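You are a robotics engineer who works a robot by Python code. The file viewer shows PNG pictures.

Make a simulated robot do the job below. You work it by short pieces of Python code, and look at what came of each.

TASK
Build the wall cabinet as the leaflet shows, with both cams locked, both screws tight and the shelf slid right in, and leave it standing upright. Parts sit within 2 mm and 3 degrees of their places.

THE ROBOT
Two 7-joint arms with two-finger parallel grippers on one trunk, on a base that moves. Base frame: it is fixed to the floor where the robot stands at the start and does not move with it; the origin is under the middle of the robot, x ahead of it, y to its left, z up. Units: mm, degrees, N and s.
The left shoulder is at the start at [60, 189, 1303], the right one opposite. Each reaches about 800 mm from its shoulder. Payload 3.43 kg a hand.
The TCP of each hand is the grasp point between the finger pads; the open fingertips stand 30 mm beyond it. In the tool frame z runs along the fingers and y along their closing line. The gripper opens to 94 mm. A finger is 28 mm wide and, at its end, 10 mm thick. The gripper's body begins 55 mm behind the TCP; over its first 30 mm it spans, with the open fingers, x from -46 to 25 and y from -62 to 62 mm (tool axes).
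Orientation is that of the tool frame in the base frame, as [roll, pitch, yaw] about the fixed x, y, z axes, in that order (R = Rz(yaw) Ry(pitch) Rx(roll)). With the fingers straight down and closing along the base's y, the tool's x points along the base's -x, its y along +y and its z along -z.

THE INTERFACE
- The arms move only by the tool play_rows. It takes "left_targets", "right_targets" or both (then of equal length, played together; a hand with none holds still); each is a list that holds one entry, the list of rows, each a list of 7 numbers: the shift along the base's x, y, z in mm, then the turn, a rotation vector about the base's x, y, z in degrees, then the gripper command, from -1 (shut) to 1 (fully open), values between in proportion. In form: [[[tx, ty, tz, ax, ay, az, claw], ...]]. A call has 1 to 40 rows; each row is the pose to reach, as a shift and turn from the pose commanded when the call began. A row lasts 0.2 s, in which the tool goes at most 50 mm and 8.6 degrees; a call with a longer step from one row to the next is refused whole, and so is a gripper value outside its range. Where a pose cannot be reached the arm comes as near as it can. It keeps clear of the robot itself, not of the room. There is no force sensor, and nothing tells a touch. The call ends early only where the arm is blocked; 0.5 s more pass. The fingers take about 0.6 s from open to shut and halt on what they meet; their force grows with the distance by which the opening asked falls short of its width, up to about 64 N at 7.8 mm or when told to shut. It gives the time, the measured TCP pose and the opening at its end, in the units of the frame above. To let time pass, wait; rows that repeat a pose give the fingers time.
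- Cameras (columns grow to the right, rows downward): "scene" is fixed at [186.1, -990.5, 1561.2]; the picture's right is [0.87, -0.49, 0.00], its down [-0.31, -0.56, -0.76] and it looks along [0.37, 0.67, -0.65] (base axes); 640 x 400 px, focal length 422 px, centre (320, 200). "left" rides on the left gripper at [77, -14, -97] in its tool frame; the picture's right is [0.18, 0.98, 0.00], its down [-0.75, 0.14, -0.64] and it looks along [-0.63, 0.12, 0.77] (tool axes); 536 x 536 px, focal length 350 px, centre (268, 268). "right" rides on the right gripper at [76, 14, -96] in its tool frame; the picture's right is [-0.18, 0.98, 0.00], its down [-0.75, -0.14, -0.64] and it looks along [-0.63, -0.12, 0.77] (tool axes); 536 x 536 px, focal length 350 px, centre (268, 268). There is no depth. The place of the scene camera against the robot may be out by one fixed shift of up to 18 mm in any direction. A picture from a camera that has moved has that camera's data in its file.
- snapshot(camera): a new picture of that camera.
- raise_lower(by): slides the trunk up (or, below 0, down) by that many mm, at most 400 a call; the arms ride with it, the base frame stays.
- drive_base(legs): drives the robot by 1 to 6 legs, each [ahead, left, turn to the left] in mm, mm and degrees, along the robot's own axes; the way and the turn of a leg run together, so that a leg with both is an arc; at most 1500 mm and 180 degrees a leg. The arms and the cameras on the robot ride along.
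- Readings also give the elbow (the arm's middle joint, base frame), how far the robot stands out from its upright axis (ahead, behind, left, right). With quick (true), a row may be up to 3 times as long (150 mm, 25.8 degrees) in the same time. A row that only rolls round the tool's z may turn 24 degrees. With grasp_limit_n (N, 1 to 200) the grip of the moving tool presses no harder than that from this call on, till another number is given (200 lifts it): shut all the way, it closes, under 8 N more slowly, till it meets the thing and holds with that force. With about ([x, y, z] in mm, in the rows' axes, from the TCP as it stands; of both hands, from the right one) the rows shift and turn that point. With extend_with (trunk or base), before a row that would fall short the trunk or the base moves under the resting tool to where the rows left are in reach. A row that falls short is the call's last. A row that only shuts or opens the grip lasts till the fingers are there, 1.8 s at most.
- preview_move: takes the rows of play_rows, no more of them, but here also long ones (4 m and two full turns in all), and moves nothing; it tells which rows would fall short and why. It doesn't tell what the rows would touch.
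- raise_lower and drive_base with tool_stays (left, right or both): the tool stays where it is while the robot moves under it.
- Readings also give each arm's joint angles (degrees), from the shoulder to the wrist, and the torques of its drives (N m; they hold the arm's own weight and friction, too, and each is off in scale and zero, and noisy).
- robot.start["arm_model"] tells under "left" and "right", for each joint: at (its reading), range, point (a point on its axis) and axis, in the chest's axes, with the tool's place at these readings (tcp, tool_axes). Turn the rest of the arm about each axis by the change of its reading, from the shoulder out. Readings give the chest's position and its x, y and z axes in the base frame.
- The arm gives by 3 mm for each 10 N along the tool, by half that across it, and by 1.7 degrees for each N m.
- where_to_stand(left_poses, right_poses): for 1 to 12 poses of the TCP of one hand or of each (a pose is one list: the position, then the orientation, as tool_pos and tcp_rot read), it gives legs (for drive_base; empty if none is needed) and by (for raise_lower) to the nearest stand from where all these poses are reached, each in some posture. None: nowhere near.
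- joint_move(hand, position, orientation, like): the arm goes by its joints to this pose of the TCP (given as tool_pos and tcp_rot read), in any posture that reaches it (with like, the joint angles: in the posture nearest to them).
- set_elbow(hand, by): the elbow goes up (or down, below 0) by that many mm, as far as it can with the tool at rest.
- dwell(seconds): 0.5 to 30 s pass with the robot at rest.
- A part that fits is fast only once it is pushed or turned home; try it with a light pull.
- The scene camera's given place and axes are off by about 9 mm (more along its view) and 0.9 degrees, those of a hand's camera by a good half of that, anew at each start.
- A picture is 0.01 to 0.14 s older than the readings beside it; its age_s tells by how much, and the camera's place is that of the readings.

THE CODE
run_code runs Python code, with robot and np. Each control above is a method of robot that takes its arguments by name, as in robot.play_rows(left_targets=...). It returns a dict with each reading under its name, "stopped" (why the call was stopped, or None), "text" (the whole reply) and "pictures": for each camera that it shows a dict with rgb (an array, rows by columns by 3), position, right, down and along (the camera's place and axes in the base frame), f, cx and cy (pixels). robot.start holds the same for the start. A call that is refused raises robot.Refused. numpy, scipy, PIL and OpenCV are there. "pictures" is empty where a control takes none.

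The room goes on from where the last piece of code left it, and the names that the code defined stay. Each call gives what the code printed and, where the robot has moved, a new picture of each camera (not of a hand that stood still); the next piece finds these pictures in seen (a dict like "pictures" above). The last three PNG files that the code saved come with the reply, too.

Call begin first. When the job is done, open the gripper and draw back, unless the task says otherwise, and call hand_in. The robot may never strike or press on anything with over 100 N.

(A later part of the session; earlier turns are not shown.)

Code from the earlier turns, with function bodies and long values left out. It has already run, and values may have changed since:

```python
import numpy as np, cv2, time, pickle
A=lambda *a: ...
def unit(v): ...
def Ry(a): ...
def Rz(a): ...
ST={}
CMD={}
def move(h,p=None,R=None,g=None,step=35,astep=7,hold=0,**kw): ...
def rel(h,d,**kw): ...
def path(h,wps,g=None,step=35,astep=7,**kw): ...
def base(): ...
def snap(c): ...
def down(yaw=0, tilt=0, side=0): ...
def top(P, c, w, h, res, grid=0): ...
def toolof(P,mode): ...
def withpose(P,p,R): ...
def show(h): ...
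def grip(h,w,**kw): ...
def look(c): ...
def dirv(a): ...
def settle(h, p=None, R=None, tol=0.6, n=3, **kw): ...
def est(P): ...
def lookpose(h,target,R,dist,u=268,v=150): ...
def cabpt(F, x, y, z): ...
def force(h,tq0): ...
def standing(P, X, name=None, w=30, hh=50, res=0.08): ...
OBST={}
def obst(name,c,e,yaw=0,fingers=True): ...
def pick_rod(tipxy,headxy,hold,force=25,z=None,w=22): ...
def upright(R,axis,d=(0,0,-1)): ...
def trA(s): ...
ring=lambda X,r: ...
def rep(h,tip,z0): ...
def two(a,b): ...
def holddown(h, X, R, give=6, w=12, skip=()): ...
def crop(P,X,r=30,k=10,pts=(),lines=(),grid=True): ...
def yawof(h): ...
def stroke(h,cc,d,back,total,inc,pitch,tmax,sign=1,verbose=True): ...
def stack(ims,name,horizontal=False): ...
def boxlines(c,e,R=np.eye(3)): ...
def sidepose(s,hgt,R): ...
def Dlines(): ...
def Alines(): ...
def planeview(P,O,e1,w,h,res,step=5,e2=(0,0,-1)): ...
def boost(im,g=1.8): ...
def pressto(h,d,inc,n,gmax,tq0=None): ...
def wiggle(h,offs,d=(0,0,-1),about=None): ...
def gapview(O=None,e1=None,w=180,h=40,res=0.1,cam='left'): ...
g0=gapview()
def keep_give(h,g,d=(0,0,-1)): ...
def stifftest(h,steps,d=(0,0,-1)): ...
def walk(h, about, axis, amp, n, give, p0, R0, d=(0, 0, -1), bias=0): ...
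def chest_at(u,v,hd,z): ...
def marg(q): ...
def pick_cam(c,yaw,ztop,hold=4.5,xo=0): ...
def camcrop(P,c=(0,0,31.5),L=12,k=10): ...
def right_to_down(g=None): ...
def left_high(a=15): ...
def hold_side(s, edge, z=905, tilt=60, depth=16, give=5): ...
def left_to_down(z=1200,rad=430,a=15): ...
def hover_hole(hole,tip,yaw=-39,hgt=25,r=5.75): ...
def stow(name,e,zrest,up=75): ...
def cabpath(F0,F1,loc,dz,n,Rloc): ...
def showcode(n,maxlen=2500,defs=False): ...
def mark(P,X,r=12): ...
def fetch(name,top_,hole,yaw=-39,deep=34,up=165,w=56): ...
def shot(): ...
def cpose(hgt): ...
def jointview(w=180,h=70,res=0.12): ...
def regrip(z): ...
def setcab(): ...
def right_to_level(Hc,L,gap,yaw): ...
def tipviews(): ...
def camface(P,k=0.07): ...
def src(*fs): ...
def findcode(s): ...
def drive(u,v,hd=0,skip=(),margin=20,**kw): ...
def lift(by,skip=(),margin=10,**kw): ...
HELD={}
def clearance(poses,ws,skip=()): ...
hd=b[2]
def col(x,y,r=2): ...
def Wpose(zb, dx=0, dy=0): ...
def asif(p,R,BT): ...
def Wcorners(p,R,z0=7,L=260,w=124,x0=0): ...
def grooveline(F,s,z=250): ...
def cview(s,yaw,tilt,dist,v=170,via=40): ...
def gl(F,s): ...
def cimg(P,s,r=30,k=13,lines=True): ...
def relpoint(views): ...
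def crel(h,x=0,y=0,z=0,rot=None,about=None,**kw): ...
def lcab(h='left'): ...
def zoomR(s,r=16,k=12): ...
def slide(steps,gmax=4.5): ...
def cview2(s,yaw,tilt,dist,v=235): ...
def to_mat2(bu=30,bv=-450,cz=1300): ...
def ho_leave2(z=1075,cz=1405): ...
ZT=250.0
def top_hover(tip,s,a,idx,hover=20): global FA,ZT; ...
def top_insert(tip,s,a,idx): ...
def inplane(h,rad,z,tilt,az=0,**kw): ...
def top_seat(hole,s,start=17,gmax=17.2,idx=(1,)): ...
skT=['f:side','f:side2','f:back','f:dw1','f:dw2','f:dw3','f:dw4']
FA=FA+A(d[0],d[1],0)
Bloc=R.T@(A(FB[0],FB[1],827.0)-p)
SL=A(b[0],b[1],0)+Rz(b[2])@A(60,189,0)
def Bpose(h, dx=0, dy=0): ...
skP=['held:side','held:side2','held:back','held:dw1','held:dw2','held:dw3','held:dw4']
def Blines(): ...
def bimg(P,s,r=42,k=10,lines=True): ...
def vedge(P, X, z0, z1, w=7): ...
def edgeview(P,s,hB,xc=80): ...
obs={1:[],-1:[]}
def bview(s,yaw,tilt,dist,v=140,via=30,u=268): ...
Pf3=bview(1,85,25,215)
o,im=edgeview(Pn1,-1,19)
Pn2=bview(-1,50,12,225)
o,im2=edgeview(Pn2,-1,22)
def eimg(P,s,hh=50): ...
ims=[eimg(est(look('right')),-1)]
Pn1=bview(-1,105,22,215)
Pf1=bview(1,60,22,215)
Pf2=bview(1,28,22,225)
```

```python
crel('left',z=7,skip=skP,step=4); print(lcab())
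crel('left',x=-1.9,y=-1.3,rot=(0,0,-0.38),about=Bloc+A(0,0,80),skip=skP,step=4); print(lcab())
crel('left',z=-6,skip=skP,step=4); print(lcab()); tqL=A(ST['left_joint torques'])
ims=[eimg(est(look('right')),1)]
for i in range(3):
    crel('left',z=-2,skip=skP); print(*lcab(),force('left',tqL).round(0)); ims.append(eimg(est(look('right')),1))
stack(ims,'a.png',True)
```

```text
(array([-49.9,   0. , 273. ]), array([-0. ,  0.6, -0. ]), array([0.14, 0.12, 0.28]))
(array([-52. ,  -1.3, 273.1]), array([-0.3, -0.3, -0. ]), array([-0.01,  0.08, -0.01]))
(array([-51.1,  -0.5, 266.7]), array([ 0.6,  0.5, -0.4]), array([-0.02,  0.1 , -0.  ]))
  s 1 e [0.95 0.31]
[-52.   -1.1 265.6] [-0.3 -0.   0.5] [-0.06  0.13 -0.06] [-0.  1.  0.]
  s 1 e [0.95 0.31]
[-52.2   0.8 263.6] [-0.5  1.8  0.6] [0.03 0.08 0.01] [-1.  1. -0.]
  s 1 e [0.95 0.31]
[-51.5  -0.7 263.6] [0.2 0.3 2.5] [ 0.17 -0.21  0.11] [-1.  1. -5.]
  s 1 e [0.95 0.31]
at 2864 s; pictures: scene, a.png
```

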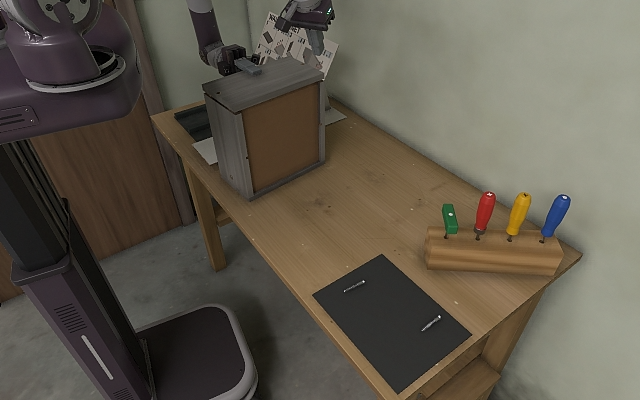

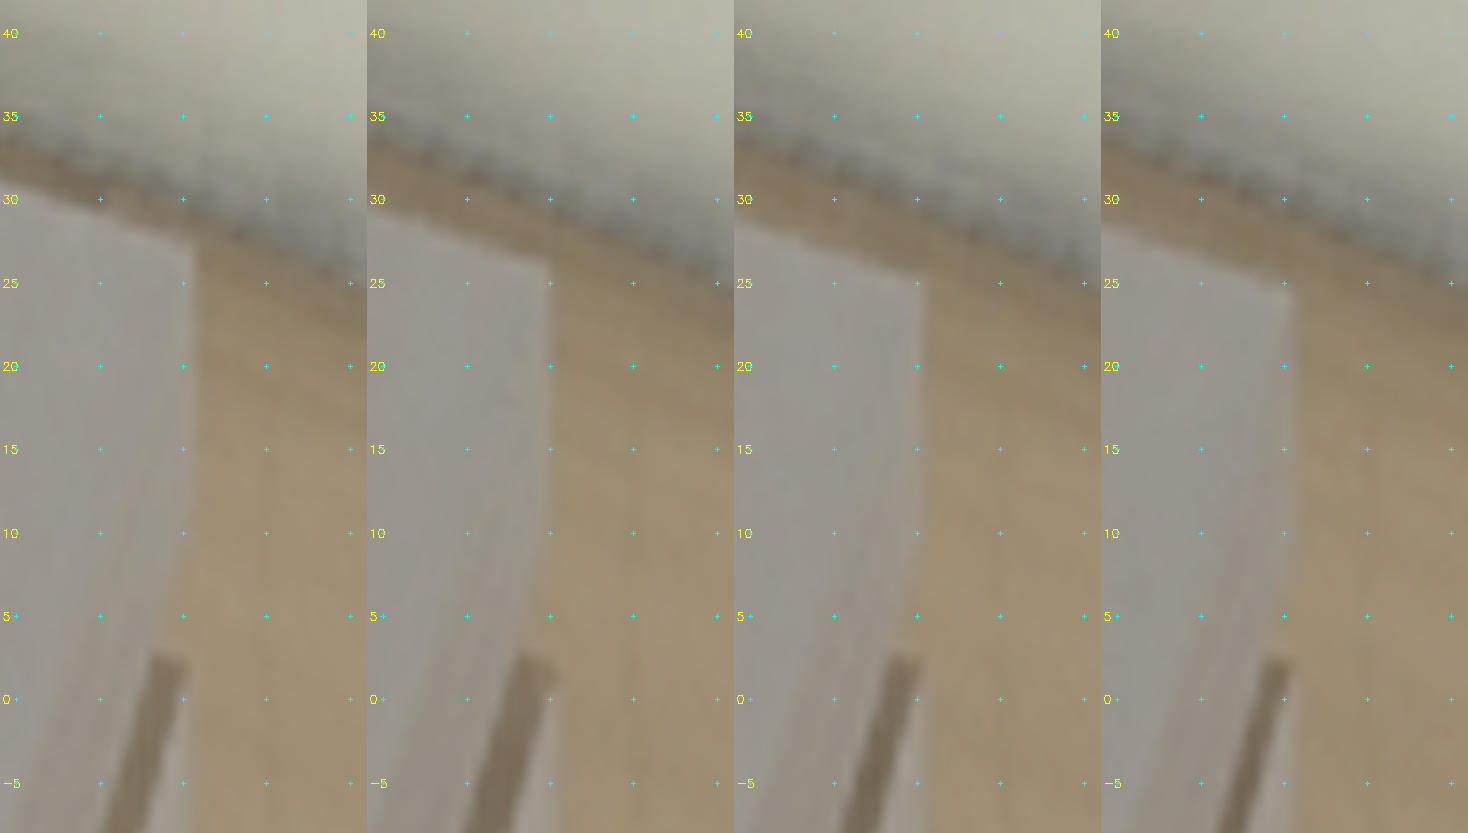

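```python
for i in range(2):
    crel('left',z=-2,skip=skP); print(*lcab(),force('left',tqL).round(0))
ims=[eimg(est(look('right')),1)]
Pn1=bview(-1,105,22,215); ims.append(eimg(Pn1,-1)); print(lcab())
Pn2=bview(-1,60,18,225); ims.append(eimg(Pn2,-1)); print(lcab())
stack(ims,'a.png',True)
stack([boost(planeview(Pn2,cabpt(FA,5,-135,255),dirv(FA[2]),170,50,0.1))],'b.png')
```

```text
[-51.3  -0.1 262.4] [0.4 0.9 3.3] [ 0.07 -0.6   0.17] [ -2.   1. -12.]
[-51.7   0.2 261.3] [0.  1.2 4.2] [ 0.04 -0.74  0.19] [ -2.   1. -18.]
  s 1 e [0.95 0.31]
right t=2869.7 p [ 426.7 -223.4 1191.1] rpy [179.7  21.7 -75.2] w 0.2 | m-c [ 0.2  0.  -0. ] [-0.1  0.1 -0. ] q [ -16   30   19  117   52   28 -149]
  s -1 e [-0.1  1. ]
(array([-51.6,   0.2, 261.1]), array([0.1, 1.2, 4. ]), array([ 0.04, -0.66,  0.24]))
right t=2872.8 p [ 402.1 -220.1 1201.5] rpy [-179.8   18.1 -120.1] w 0.2 | m-c [0.  0.1 0.2] [ 0.  -0.1 -0.1] q [ -22    9   39  122  102   14 -148]
  s -1 e [0.65 0.76]
(array([-51.6,   0.2, 261.1]), array([0.1, 1.2, 4. ]), array([ 0.04, -0.63,  0.24]))
at 2873 s; pictures: scene, right, a.png, b.png
```

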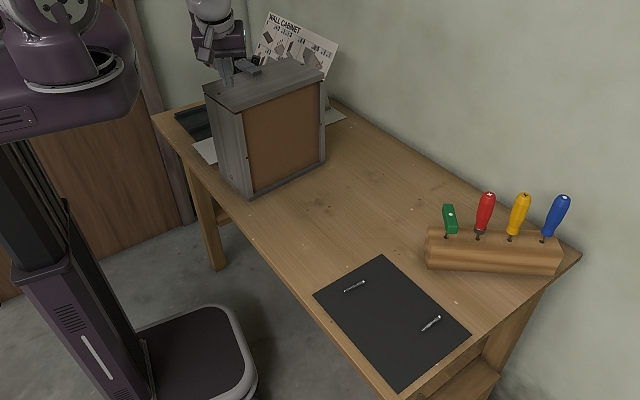

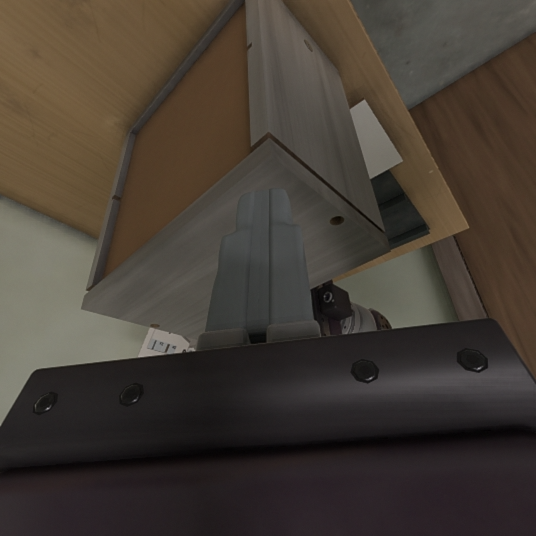

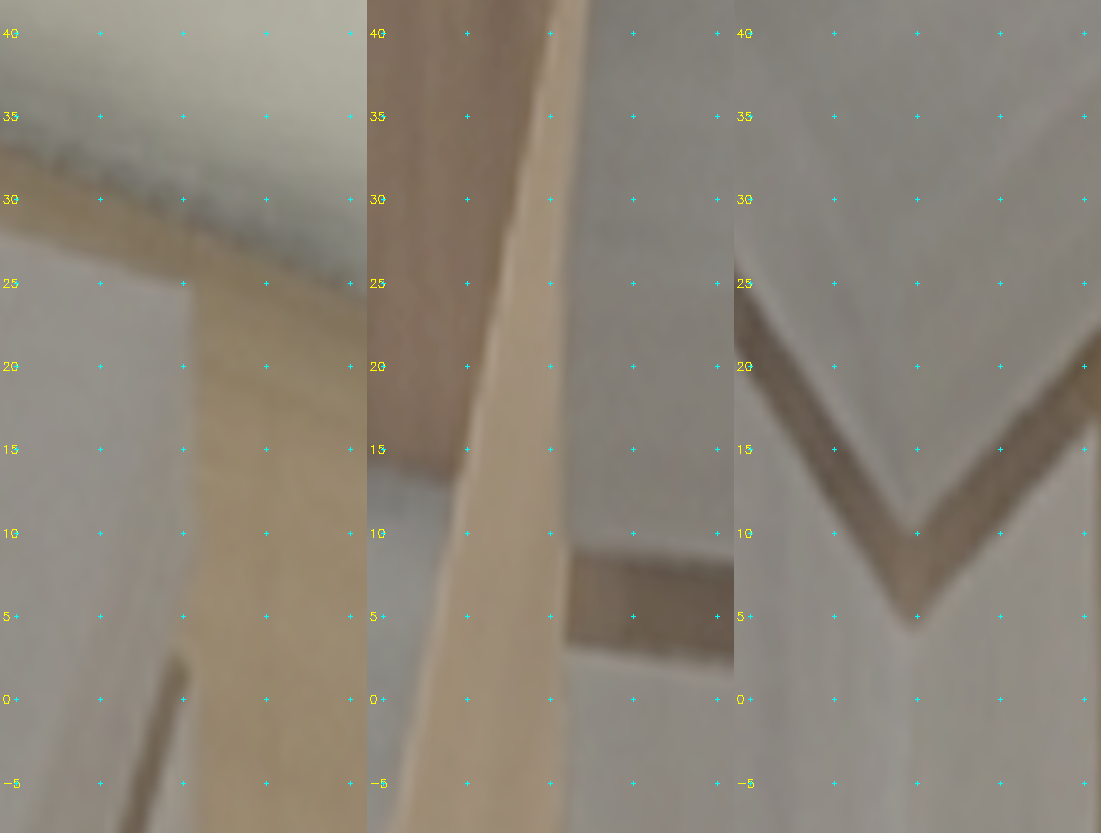

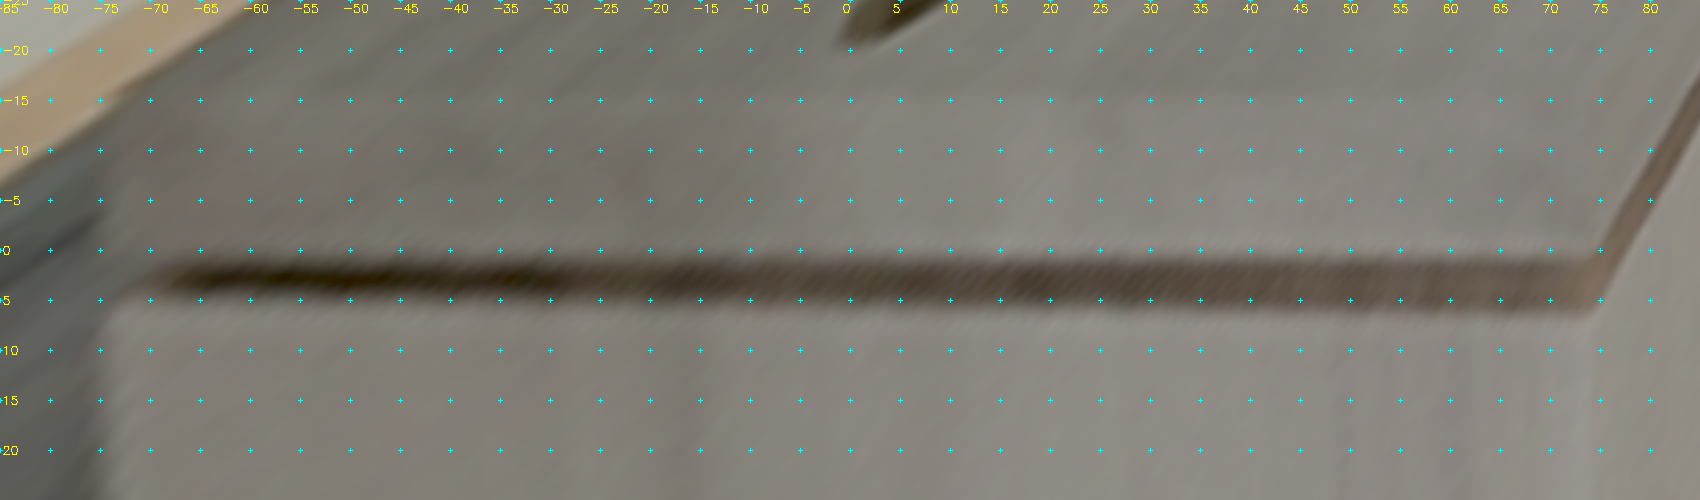

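```python
crel('left',z=1.5,skip=skP)
skR=skP+['held:fingers']
Xp=cabpt(FA,22,-124,ZT+16+5); Rr_=down(25)
move('right',Xp+A(0,0,75),Rr_,quiet=True,skip=skR); settle('right',Xp+A(0,0,36),step=8,skip=skR); show('right')
tq0=A(ST['right_joint torques']); c0=CMD['right'][0].copy(); zt=835.8+ZT+16+30
for t in (5,1,-2,-4,-6,-8,-9.5,-11):
    move('right',A(c0[0],c0[1],zt+t),quiet=True,free=False,tol=40,step=3,skip=skR); m=toolof(snap('right'),'avg')[0]; g=m[2]-CMD['right'][0][2]
    print('gap %.1f give %.1f'%(m[2]-zt,g),force('right',tq0).round(0),'left',lcab()[0])
    if t==1: g0=m[2]-zt
    if g>14 or (t<0 and g0-(m[2]-zt)>3): break
move('right',Xp+A(0,0,70),quiet=True,step=8,skip=skR)
Pn2=bview(-1,60,18,225)
stack([boost(planeview(Pn2,cabpt(FA,5,-135,255),dirv(FA[2]),170,50,0.1))],'b.png')
```

```text
right t=2878.3 p [ 423.3 -135.1 1142.5] rpy [-179.8    0.1 -155.1] w 0.2 | m-c [ 0.2 -0.2  0.3] [ 0.1 -0.   0. ] q [-44  53 -11 125  -1  12   9]
gap 5.7 give 0.7 [ 0. -0.  0.] left [-52.2  -0.3 260.4]
gap 3.7 give 2.7 [ 1.  2. -7.] left [-51.3  -0.3 260.7]
CLEARANCE row 0 4.6 right finger - dw1
Traceback (most recent call last):
  File "code299", line 7, in <module>
    move('right',A(c0[0],c0[1],zt+t),quiet=True,free=False,tol=40,step=3,skip=skR); m=toolof(snap('right'),'avg')[0]; g=m[2]-CMD['right'][0][2]
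    ~~~~^^^^^^^^^^^^^^^^^^^^^^^^^^^^^^^^^^^^^^^^^^^^^^^^^^^^^^^^^^^^^^^^^^^^^^^^^^
Stop: clearance
at 2880 s; pictures: scene, right
```

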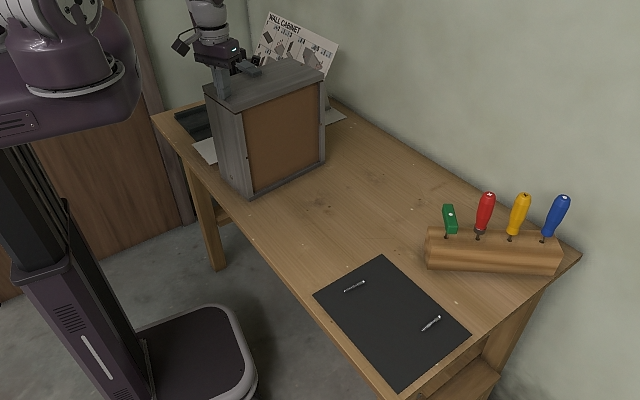

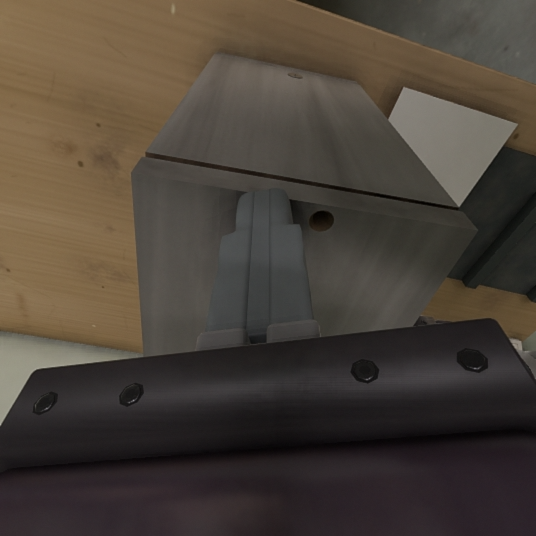

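```python
for k in ('dw1','dw2','dw3','dw4'): OBST.pop(k)
skR=skP+['held:fingers']+skT
def gapimg(P,s,face=None): return boost(planeview(P,cabpt(FA,5,-135 if s<0 else 119,ZT+2),dirv(FA[2]),170,16,0.1))
ims=[gapimg(est(look('right')),-1)]
for t in (-2,-4,-6,-8,-9.5,-11):
    move('right',A(c0[0],c0[1],zt+t),quiet=True,free=False,tol=40,step=3,skip=skR); m=toolof(snap('right'),'avg')[0]; g=m[2]-CMD['right'][0][2]
    print('gap %.1f give %.1f'%(m[2]-zt,g),force('right',tq0).round(0),'left',lcab()[0]); P=snap('right'); ims.append(gapimg(withpose(look('right'),*toolof(P,'avg')),-1))
    if g>14 or g0-(m[2]-zt)>3: break
stack(ims,'b.png')
```

```text
gap 2.7 give 4.7 [  2.   2. -12.] left [-51.1   0.6 259.8]
gap 2.8 give 6.8 [  2.   1. -13.] left [-51.1   0.8 260.1]
gap 2.0 give 8.0 [  4.   2. -20.] left [-51.    1.1 259.3]
gap 1.1 give 9.1 [  3.   3. -22.] left [-51.    0.3 259.3]
gap 0.5 give 10.0 [  4.   3. -25.] left [-51.   -0.3 259.9]
at 2883 s; pictures: scene, b.png
```

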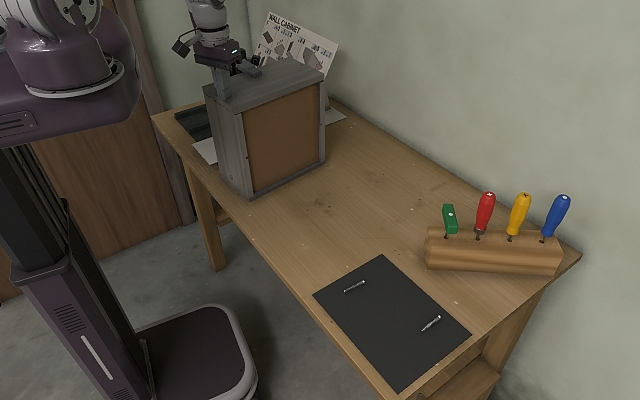

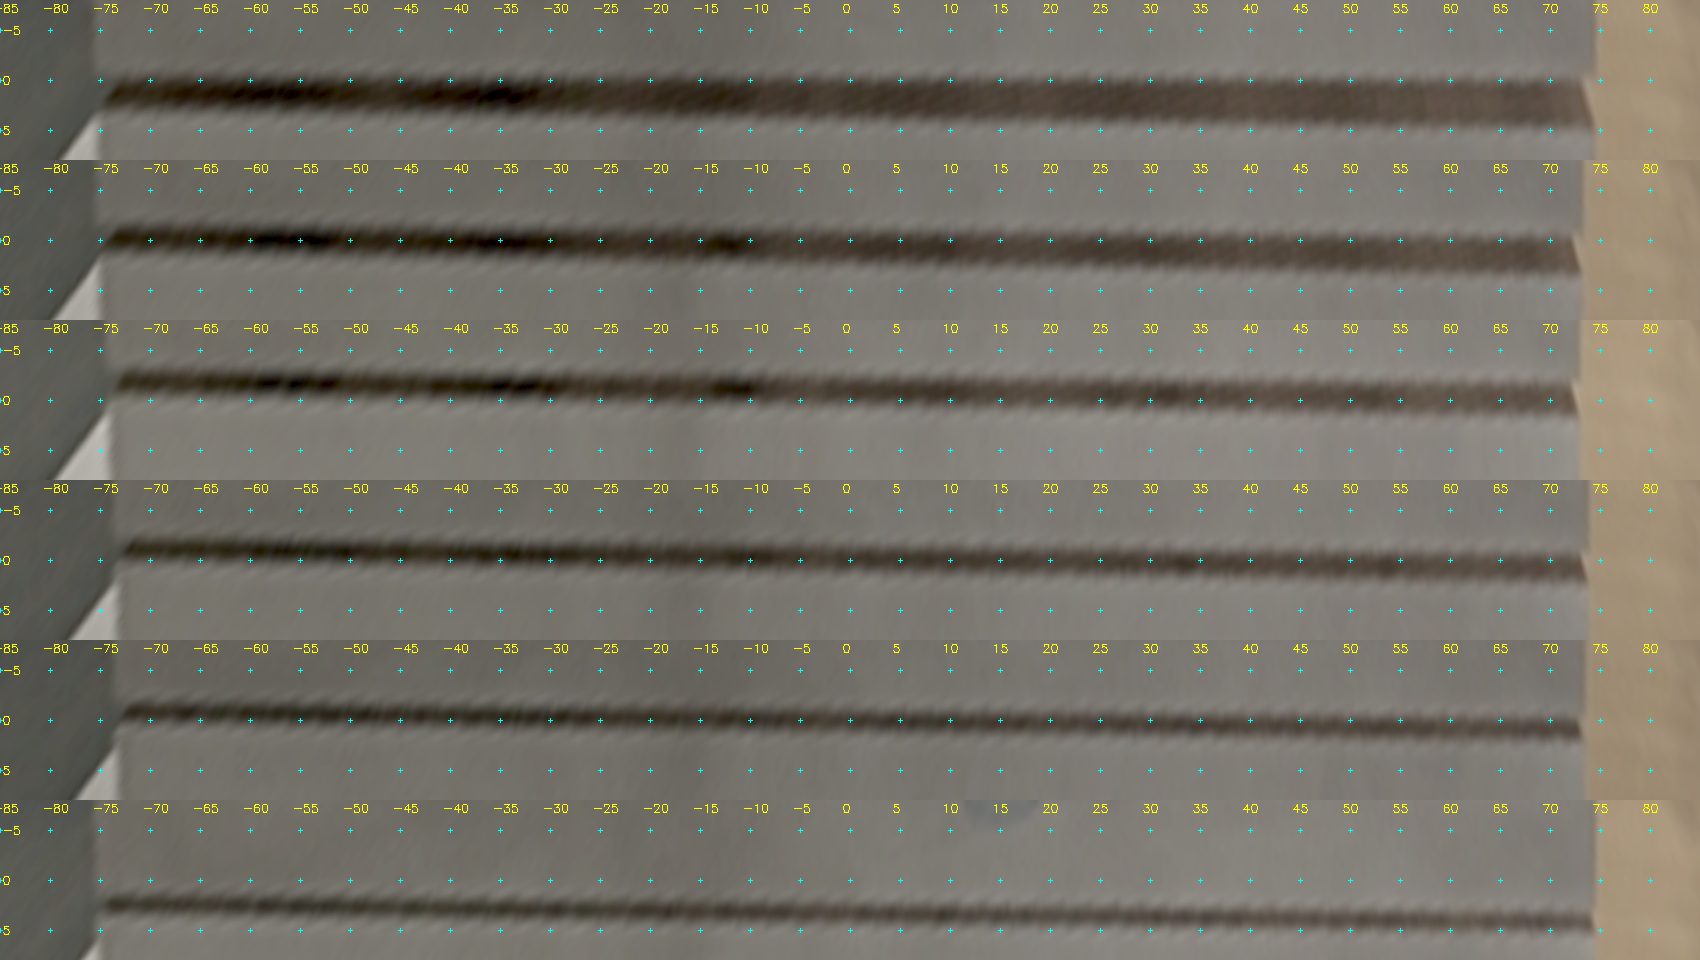

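```python
move('right',Xp+A(0,0,75),quiet=True,step=8,skip=skR)
m,Rm=toolof(snap('left'),'avg'); move('left',m,quiet=True,free=False,skip=skP,tol=20); grip('left',44,skip=skP+skT); HELD.pop('left')
rel('left',-CMD['left'][1][:,2]*75,quiet=True,step=15,skip=skT)
def setcab():
    obst('A',cabpt(FA,5,0,-8),(75,135,8),FA[2]); obst('side',cabpt(FA,5,127,125),(75,8,125),FA[2]); obst('side2',cabpt(FA,5,-127,125),(75,8,125),FA[2])
    obst('back',cabpt(FA,70,0,127),(1.5,124,128),FA[2]); obst('top',cabpt(FA,5,0,259),(75,135,9),FA[2])
setcab(); skT=['f:side','f:side2','f:back','f:top']
b=base(); move('right',A(470,-420,1190),down(0),quiet=True)
drive(-60,-200,-10)
b=base(); hd=b[2]; SL=A(b[0],b[1],0)+Rz(hd)@A(60,189,0)
move('left',SL+dirv(hd+10)*440+A(0,0,1200),Rz(hd-35)@Ry(-90)@down(-90),quiet=True); show('left')
inplane('left',520,1240,75); inplane('left',400,1240,0)
```

```text
DRIVE CLEARANCE [  64. -148.  -10.] 18 left finger - top
Traceback (most recent call last):
  File "code301", line 9, in <module>
    drive(-60,-200,-10)
    ~~~~~^^^^^^^^^^^^^^
  File "code236", line 9, in drive
    if d<margin and d<d0-1: print('DRIVE CLEARANCE',np.round(s),'%.0f'%d,what); raise Stop('clearance')
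                                                                                ^^^^^^^^^^^^^^^^^^^^^^^
Stop: clearance
at 2890 s; pictures: scene, right, left
```

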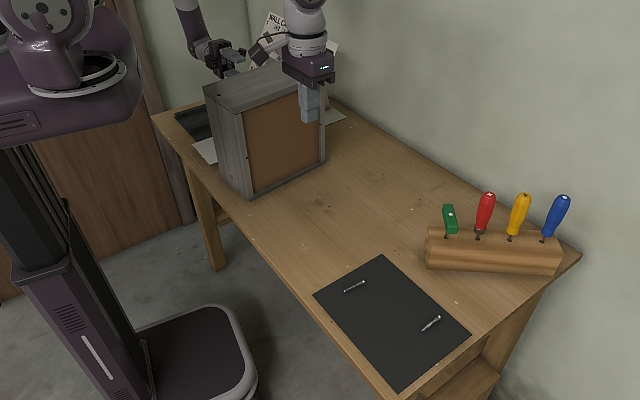

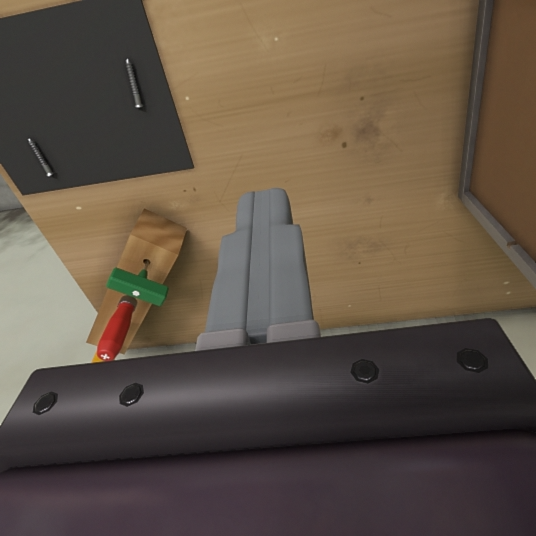

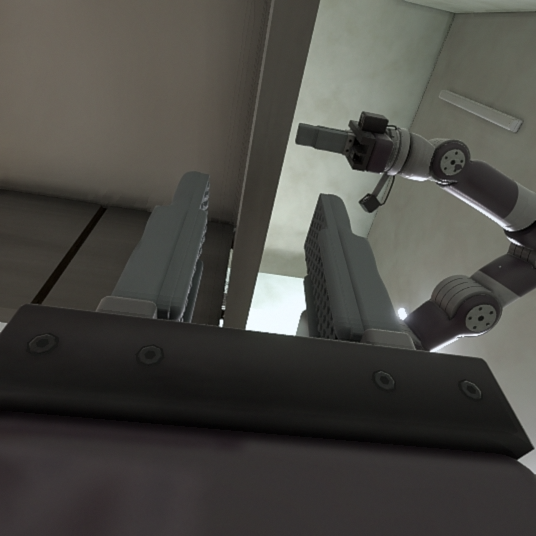

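```python
rel('left',[-20,10,110],quiet=True)
drive(-60,-200,-10)
b=base(); hd=b[2]; SL=A(b[0],b[1],0)+Rz(hd)@A(60,189,0)
move('left',SL+dirv(hd+5)*450+A(0,0,1220),Rz(hd-35)@Ry(-90)@down(-90),quiet=True); show('left')
inplane('left',520,1240,75); inplane('left',400,1240,0)
grip('left',0); drive(240,-285,0)
Xp=cabpt(FA,15,124,ZT+16+5)
settle('left',Xp+A(0,0,60),down(4),step=15,skip=skT); P=est(settle('left',Xp+A(0,0,37),step=8,skip=skT)); show('left')
stack([gapimg(P,1)],'b.png')
```

```text
base [ -63.17 -195.69  -10.3 ] None stands out [460.0, 265.0, 479.0, 270.0]
left t=2895.5 p [ 478.7  -63.7 1221. ] rpy [90.2  0.2 44.3] w 44.1 | m-c [ 0.3 -0.4  0.3] [ 0.   0.1 -0.1] q [ 30  44  47  85 -65 -88 -87]
left t=2899.5 p [ 541.  -111.7 1242.4] rpy [179.1  74.8 169. ] w 44.1 | m-c [-0.1  0.5  0.7] [0.1 0.  0. ] q [  1  34  38 102   0 -69   0]
left t=2902.2 p [ 424.1  -91.5 1239.4] rpy [179.9  -0.3 169.7] w 44.1 | m-c [ 0.2  0.1 -0.2] [ 0.   0.1 -0. ] q [  0  31  10 104   0  34   0]
base [ 241.14 -287.31    0.  ] None stands out [504.0, 261.0, 265.0, 270.0]
left t=2910.4 p [ 669.5 -108.9 1143.9] rpy [-179.9    0.2 -176.1] w 0.0 | m-c [-0.1 -0.5  0.5] [-0.  -0.1 -0. ] q [ -2  39  19 105   0  17   5]
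at 2910 s; pictures: scene, right, left, b.png
```

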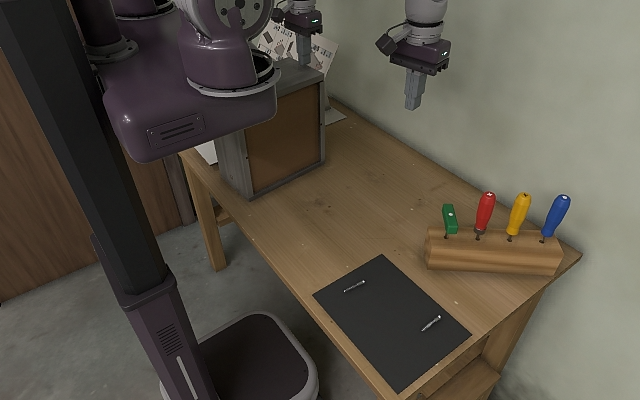

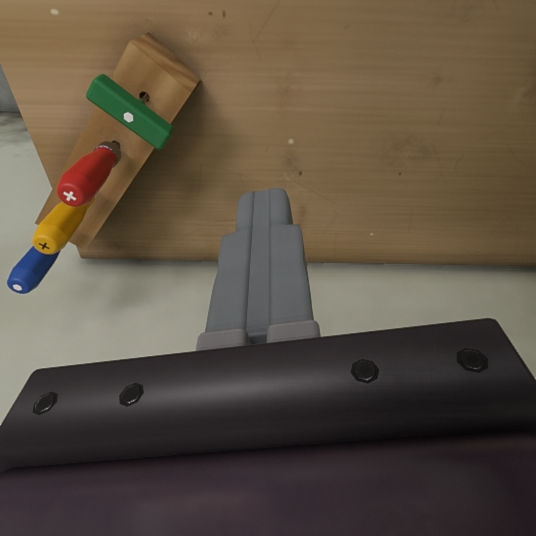

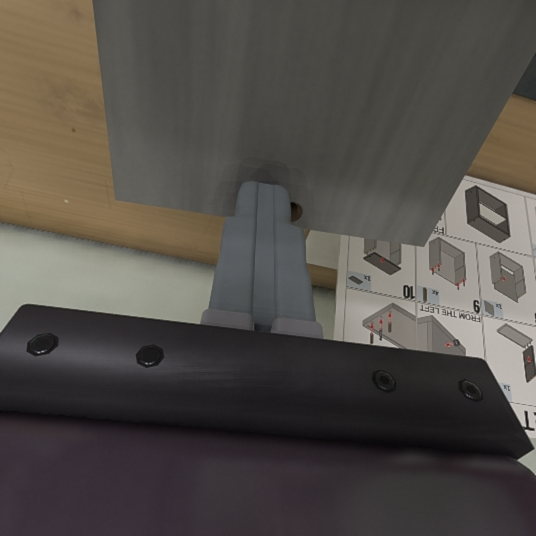

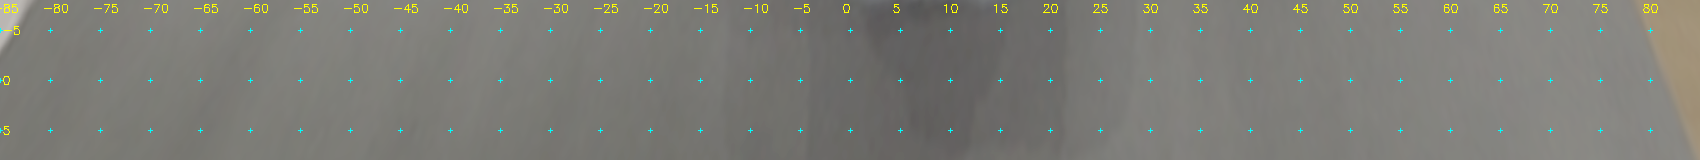

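```python
X=cabpt(FA,80,127,252); R=down(88,38); p=lookpose('right',X,R,235,v=140)
move('right',p+A(-20,-70,20),down(50,20),quiet=True); Pw=est(settle('right',p,R,n=1)); show('right')
def backgap(P,s): return boost(planeview(P,cabpt(FA,80,s*115,ZT+2),dirv(FA[2]+90),50,24,0.12))
ims=[backgap(Pw,1)]; tq0=A(ST['left_joint torques']); c0=CMD['left'][0].copy()
for t in (4,0,-4,-7,-9.5,-11.5,-13,-14.5,-16,-17):
    move('left',A(c0[0],c0[1],zt+t),quiet=True,free=False,tol=40,step=3,skip=skT); m=toolof(snap('left'),'avg')[0]; g=m[2]-CMD['left'][0][2]
    print('gap %.1f give %.1f'%(m[2]-zt,g),force('left',tq0).round(0)); ims.append(backgap(est(look('right')),1))
    if g>16: break
move('left',Xp+A(0,0,70),quiet=True,step=8,skip=skT); ims.append(backgap(est(look('right')),1))
while len(ims)%4: ims.append(ims[-1])
stack([np.hstack(ims[i:i+4]) for i in range(0,len(ims),4)],'b.png')
```

```text
right t=2914.7 p [ 674.5 -246.  1182.3] rpy [180.   37.9 -92. ] w 0.2 | m-c [-0.3  0.3 -0.7] [-0.1  0.  -0. ] q [ -16   28   44   84   75   37 -139]
gap 3.8 give -0.2 [ 0.  1. -1.]
gap 2.7 give 2.7 [ 1. -1. -8.]
gap 2.0 give 6.0 [  2.  -1. -14.]
gap 1.0 give 8.0 [  3.  -2. -20.]
gap 0.3 give 9.8 [  4.  -2. -25.]
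gap -0.1 give 11.4 [  4.  -3. -28.]
gap -0.2 give 12.8 [  4.  -3. -30.]
gap -0.5 give 14.0 [  4.  -3. -32.]
gap -0.6 give 15.4 [  4.  -4. -37.]
gap -0.7 give 16.3 [  5.  -4. -38.]
at 2922 s; pictures: scene, right, left, b.png
```

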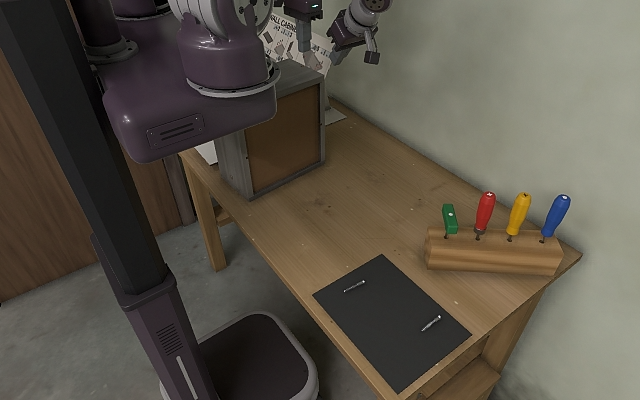

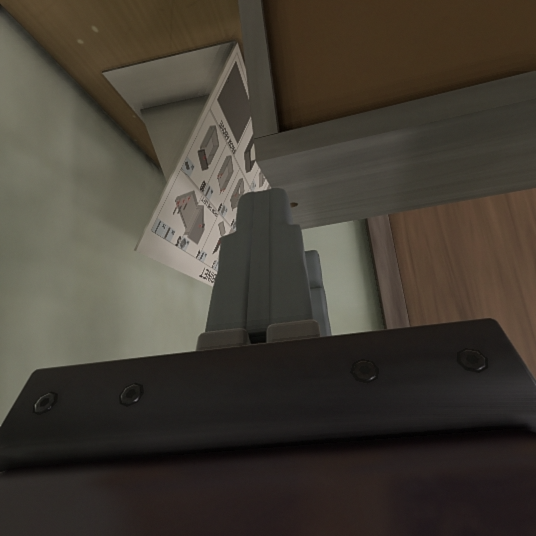

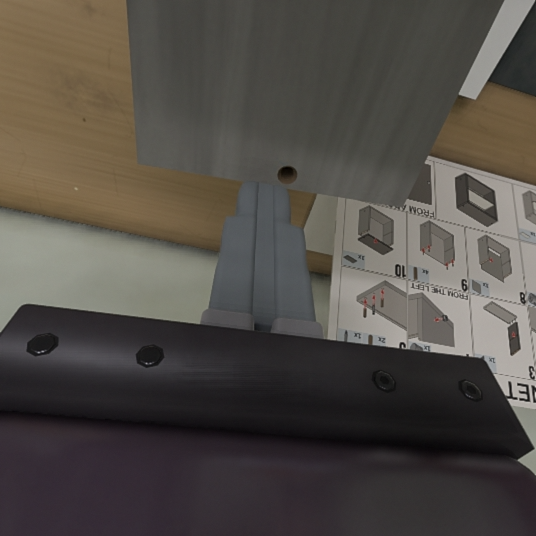

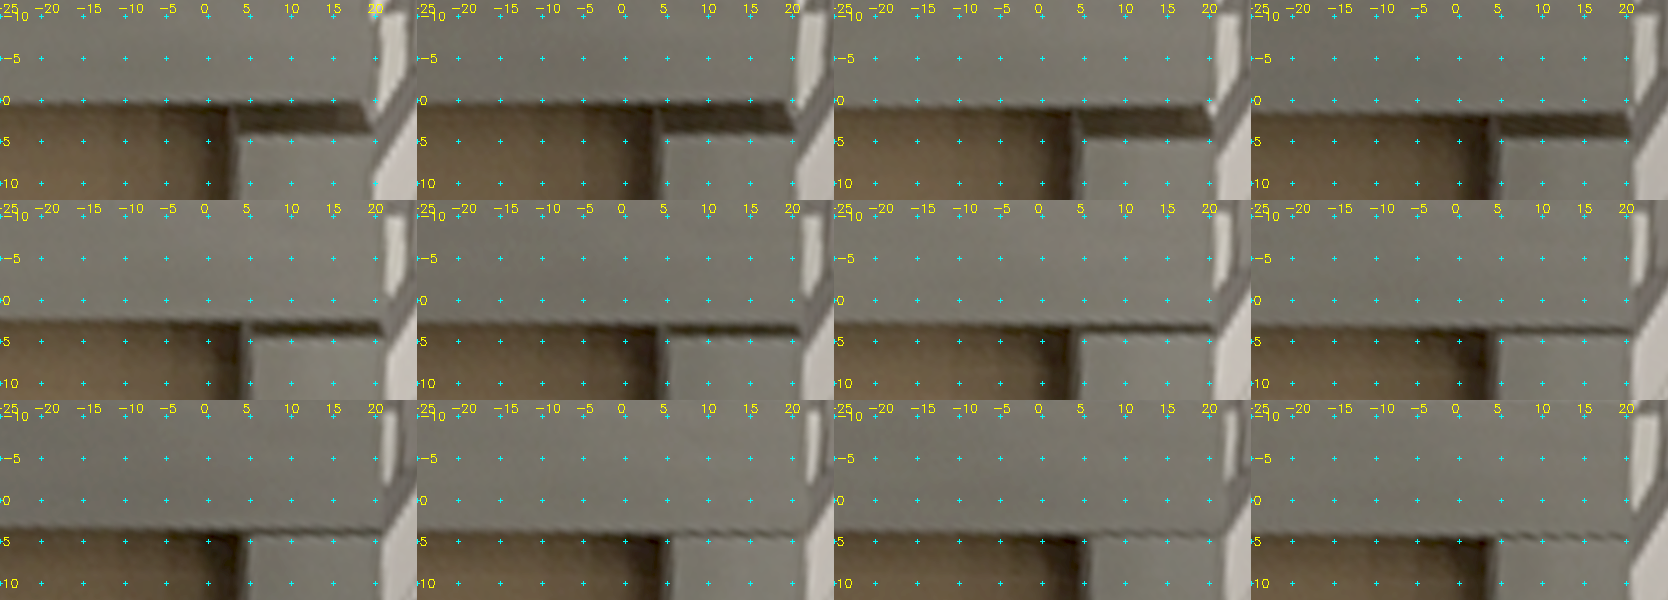

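```python
def toppress(x,s,gmax=13.5):
    Xp=cabpt(FA,x,124*s,ZT+16); move('left',Xp+A(0,0,60),down(4),quiet=True,skip=skT); settle('left',Xp+A(0,0,37),step=10,skip=skT,n=1)
    tq0=A(ST['left_joint torques']); c0=CMD['left'][0].copy()
    for t in (-2,-7,-10,-12,-13.5,-15,-16):
        move('left',A(c0[0],c0[1],zt+t),quiet=True,free=False,tol=40,step=3,skip=skT); m=toolof(snap('left'),'avg')[0]; g=m[2]-CMD['left'][0][2]
        print('gap %.1f give %.1f'%(m[2]-zt,g),force('left',tq0).round(0))
        if g>gmax: break
    move('left',Xp+A(0,0,70),quiet=True,step=8,skip=skT)
move('right',p+A(-20,-70,20),down(50,20),quiet=True); move('right',A(640,-470,1190),down(0),quiet=True)
toppress(-25,1,12.5)
drive(30,-300,0)
toppress(15,-1,14); toppress(-25,-1,12)
P=est(settle('left',cabpt(FA,5,-135,ZT+16+45),n=1))
stack([gapimg(P,-1)],'b.png')
```

```text
gap -0.3 give 1.7 [-0.  1. -5.]
gap -0.3 give 6.7 [  1.  -2. -16.]
gap -0.5 give 9.5 [  3.  -3. -23.]
gap -0.5 give 11.5 [  2.  -2. -28.]
gap -0.5 give 13.0 [  3.  -1. -33.]
base [  27.46 -300.6     0.1 ] None stands out [472.0, 265.0, 268.0, 255.0]
gap 0.9 give 2.9 [  0.  -3. -11.]
gap 0.3 give 7.3 [  3.  -1. -22.]
gap 0.3 give 10.3 [  3.  -2. -27.]
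gap -0.1 give 11.9 [  4.  -2. -32.]
gap -0.3 give 13.2 [  4.  -2. -34.]
gap -0.6 give 14.4 [  4.  -2. -36.]
gap -0.6 give 1.4 [-1. -0. -1.]
gap -0.6 give 6.4 [  0.  -2. -15.]
gap -0.6 give 9.4 [  1.  -3. -23.]
gap -0.9 give 11.1 [  1.  -3. -28.]
gap -0.9 give 12.6 [  1.  -1. -31.]
at 2952 s; pictures: scene, right, left, b.png
```

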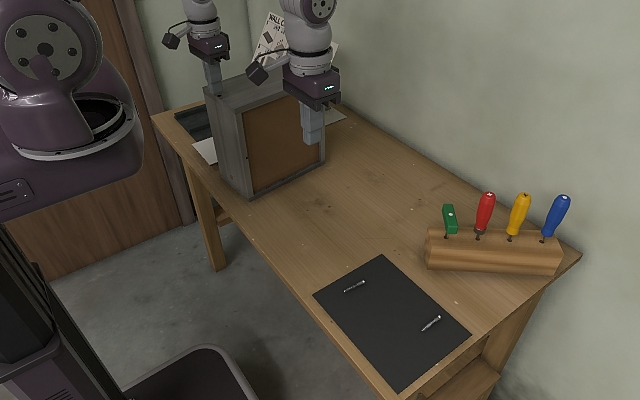

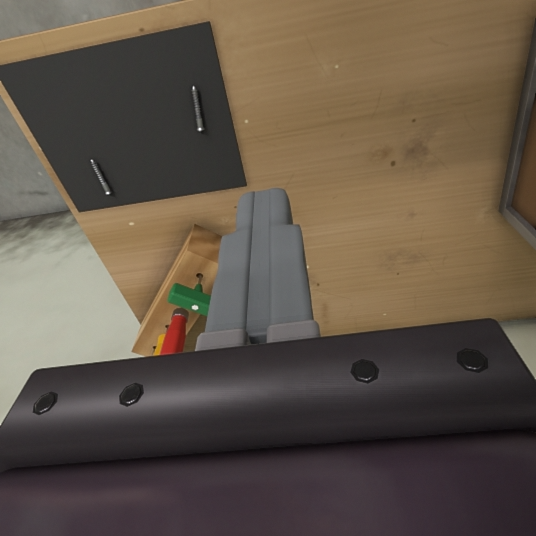

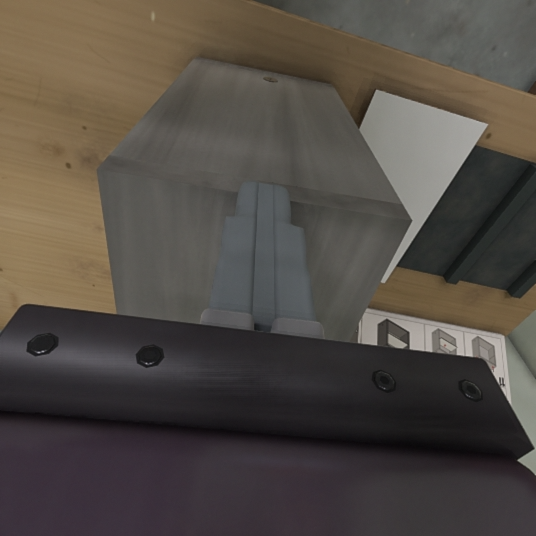

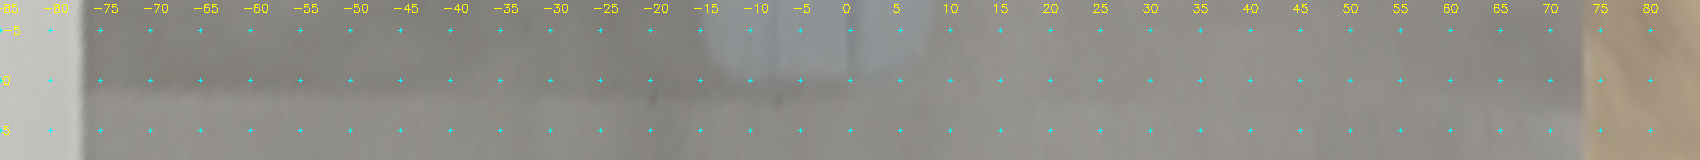

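```python
for n in range(178,190): showcode(n,1500)
```

```text
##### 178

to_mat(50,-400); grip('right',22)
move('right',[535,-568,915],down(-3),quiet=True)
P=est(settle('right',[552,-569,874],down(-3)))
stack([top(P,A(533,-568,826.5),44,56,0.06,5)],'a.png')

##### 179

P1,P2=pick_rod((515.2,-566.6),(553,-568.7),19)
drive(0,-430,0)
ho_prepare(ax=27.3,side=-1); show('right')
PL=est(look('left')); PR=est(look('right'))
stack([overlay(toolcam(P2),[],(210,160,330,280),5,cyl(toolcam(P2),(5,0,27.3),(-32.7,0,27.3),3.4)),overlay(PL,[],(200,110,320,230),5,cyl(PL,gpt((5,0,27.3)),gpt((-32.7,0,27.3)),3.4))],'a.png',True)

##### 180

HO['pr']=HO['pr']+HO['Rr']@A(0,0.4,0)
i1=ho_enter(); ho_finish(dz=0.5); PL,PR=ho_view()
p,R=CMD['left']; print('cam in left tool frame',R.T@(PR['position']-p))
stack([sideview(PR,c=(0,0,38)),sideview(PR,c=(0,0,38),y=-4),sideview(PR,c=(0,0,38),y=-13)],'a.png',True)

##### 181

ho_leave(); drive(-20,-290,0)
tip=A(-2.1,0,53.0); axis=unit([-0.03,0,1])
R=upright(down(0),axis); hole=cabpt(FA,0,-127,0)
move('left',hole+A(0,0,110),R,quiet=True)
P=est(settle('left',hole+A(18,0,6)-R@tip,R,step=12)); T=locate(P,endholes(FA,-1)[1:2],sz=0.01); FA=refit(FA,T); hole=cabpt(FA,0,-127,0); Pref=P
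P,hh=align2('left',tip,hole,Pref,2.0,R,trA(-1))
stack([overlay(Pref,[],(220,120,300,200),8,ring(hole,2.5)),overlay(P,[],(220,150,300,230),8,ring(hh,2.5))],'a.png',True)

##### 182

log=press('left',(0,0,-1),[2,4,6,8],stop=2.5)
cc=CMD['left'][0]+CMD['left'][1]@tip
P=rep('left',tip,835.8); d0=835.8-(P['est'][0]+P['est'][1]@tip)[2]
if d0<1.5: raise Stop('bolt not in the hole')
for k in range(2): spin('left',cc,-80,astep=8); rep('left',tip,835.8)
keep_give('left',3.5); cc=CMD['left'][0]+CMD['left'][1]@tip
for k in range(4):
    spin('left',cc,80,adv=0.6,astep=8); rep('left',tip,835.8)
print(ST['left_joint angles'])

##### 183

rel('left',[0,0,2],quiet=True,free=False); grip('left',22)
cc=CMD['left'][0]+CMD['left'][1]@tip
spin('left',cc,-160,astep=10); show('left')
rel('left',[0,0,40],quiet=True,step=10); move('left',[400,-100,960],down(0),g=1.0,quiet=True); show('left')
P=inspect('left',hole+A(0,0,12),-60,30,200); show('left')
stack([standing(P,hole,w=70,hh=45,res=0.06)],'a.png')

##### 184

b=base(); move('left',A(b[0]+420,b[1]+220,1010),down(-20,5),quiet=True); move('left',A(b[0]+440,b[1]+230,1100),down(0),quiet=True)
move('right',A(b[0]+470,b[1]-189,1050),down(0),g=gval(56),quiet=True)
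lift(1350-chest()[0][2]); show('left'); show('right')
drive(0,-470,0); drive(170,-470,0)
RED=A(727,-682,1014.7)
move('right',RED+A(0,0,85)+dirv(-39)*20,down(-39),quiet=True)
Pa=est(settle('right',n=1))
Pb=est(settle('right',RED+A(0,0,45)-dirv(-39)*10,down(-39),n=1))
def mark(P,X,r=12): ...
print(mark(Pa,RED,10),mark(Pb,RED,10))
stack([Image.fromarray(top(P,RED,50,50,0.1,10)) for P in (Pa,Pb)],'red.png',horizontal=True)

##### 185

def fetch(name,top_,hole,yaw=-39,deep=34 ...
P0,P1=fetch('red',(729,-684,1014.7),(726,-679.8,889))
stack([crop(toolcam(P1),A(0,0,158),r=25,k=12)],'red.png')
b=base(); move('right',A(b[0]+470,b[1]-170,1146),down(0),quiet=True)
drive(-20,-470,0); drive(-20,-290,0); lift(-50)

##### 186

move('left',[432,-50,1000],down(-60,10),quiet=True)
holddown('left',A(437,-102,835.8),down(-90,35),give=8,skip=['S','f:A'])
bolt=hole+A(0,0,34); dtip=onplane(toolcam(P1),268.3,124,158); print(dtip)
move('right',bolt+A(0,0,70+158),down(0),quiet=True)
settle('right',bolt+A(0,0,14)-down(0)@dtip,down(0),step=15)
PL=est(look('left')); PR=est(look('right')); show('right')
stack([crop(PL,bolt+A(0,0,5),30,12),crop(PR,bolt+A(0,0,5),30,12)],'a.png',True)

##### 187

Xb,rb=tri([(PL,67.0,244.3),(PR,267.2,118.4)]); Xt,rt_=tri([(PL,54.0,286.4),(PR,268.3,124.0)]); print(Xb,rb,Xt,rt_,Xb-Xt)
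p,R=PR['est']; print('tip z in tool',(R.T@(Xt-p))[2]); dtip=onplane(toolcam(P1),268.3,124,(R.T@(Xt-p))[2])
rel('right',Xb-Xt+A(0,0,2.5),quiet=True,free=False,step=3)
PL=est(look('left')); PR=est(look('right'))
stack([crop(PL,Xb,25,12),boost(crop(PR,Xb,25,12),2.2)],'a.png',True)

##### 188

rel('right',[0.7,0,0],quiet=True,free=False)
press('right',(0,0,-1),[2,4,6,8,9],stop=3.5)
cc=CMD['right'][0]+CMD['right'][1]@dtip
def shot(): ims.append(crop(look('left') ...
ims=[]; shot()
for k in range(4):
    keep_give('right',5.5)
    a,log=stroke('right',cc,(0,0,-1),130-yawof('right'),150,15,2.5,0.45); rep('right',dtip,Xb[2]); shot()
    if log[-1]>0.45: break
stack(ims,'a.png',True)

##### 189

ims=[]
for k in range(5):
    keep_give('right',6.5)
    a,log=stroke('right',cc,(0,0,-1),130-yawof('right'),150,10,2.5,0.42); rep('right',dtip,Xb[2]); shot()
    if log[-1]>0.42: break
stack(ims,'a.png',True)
at 2952 s; pictures: none, as the robot has not moved
```

```python
rel('left',[0,0,115],quiet=True)
to_mat2(30,-470); grip('right',24)
move('right',[462,-580,915],down(-5),quiet=True)
P=est(settle('right',[485,-583,876],down(-5)))
stack([boost(top(P,A(460,-580,827),44,70,0.06,5))],'a.png')
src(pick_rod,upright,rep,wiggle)
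```

```text
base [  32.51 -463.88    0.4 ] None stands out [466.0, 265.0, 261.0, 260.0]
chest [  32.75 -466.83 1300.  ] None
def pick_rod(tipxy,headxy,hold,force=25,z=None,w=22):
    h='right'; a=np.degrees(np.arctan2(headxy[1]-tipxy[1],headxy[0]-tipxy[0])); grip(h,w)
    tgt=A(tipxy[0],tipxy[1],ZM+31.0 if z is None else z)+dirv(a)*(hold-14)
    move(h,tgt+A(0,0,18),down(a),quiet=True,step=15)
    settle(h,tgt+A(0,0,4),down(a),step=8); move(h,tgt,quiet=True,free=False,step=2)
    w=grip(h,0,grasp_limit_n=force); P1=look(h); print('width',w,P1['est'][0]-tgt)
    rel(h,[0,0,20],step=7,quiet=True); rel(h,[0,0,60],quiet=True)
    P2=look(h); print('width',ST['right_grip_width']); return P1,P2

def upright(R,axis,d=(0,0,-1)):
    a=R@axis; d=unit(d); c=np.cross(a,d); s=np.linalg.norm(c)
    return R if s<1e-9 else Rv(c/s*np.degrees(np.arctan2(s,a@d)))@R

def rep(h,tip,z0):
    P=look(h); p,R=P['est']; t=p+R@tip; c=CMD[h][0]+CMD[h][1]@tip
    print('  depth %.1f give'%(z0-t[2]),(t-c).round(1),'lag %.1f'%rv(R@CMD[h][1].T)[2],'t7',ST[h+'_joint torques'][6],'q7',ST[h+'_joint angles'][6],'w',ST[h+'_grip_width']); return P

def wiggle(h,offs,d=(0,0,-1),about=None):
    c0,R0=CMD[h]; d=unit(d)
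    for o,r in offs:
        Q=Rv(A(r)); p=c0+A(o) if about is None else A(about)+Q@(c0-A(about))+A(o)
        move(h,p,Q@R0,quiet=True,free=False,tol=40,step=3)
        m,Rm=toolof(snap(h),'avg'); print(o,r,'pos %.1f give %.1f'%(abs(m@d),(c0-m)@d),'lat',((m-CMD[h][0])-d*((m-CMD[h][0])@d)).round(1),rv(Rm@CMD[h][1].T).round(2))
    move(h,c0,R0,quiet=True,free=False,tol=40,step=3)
at 2965 s; pictures: scene, right, left, a.png
```

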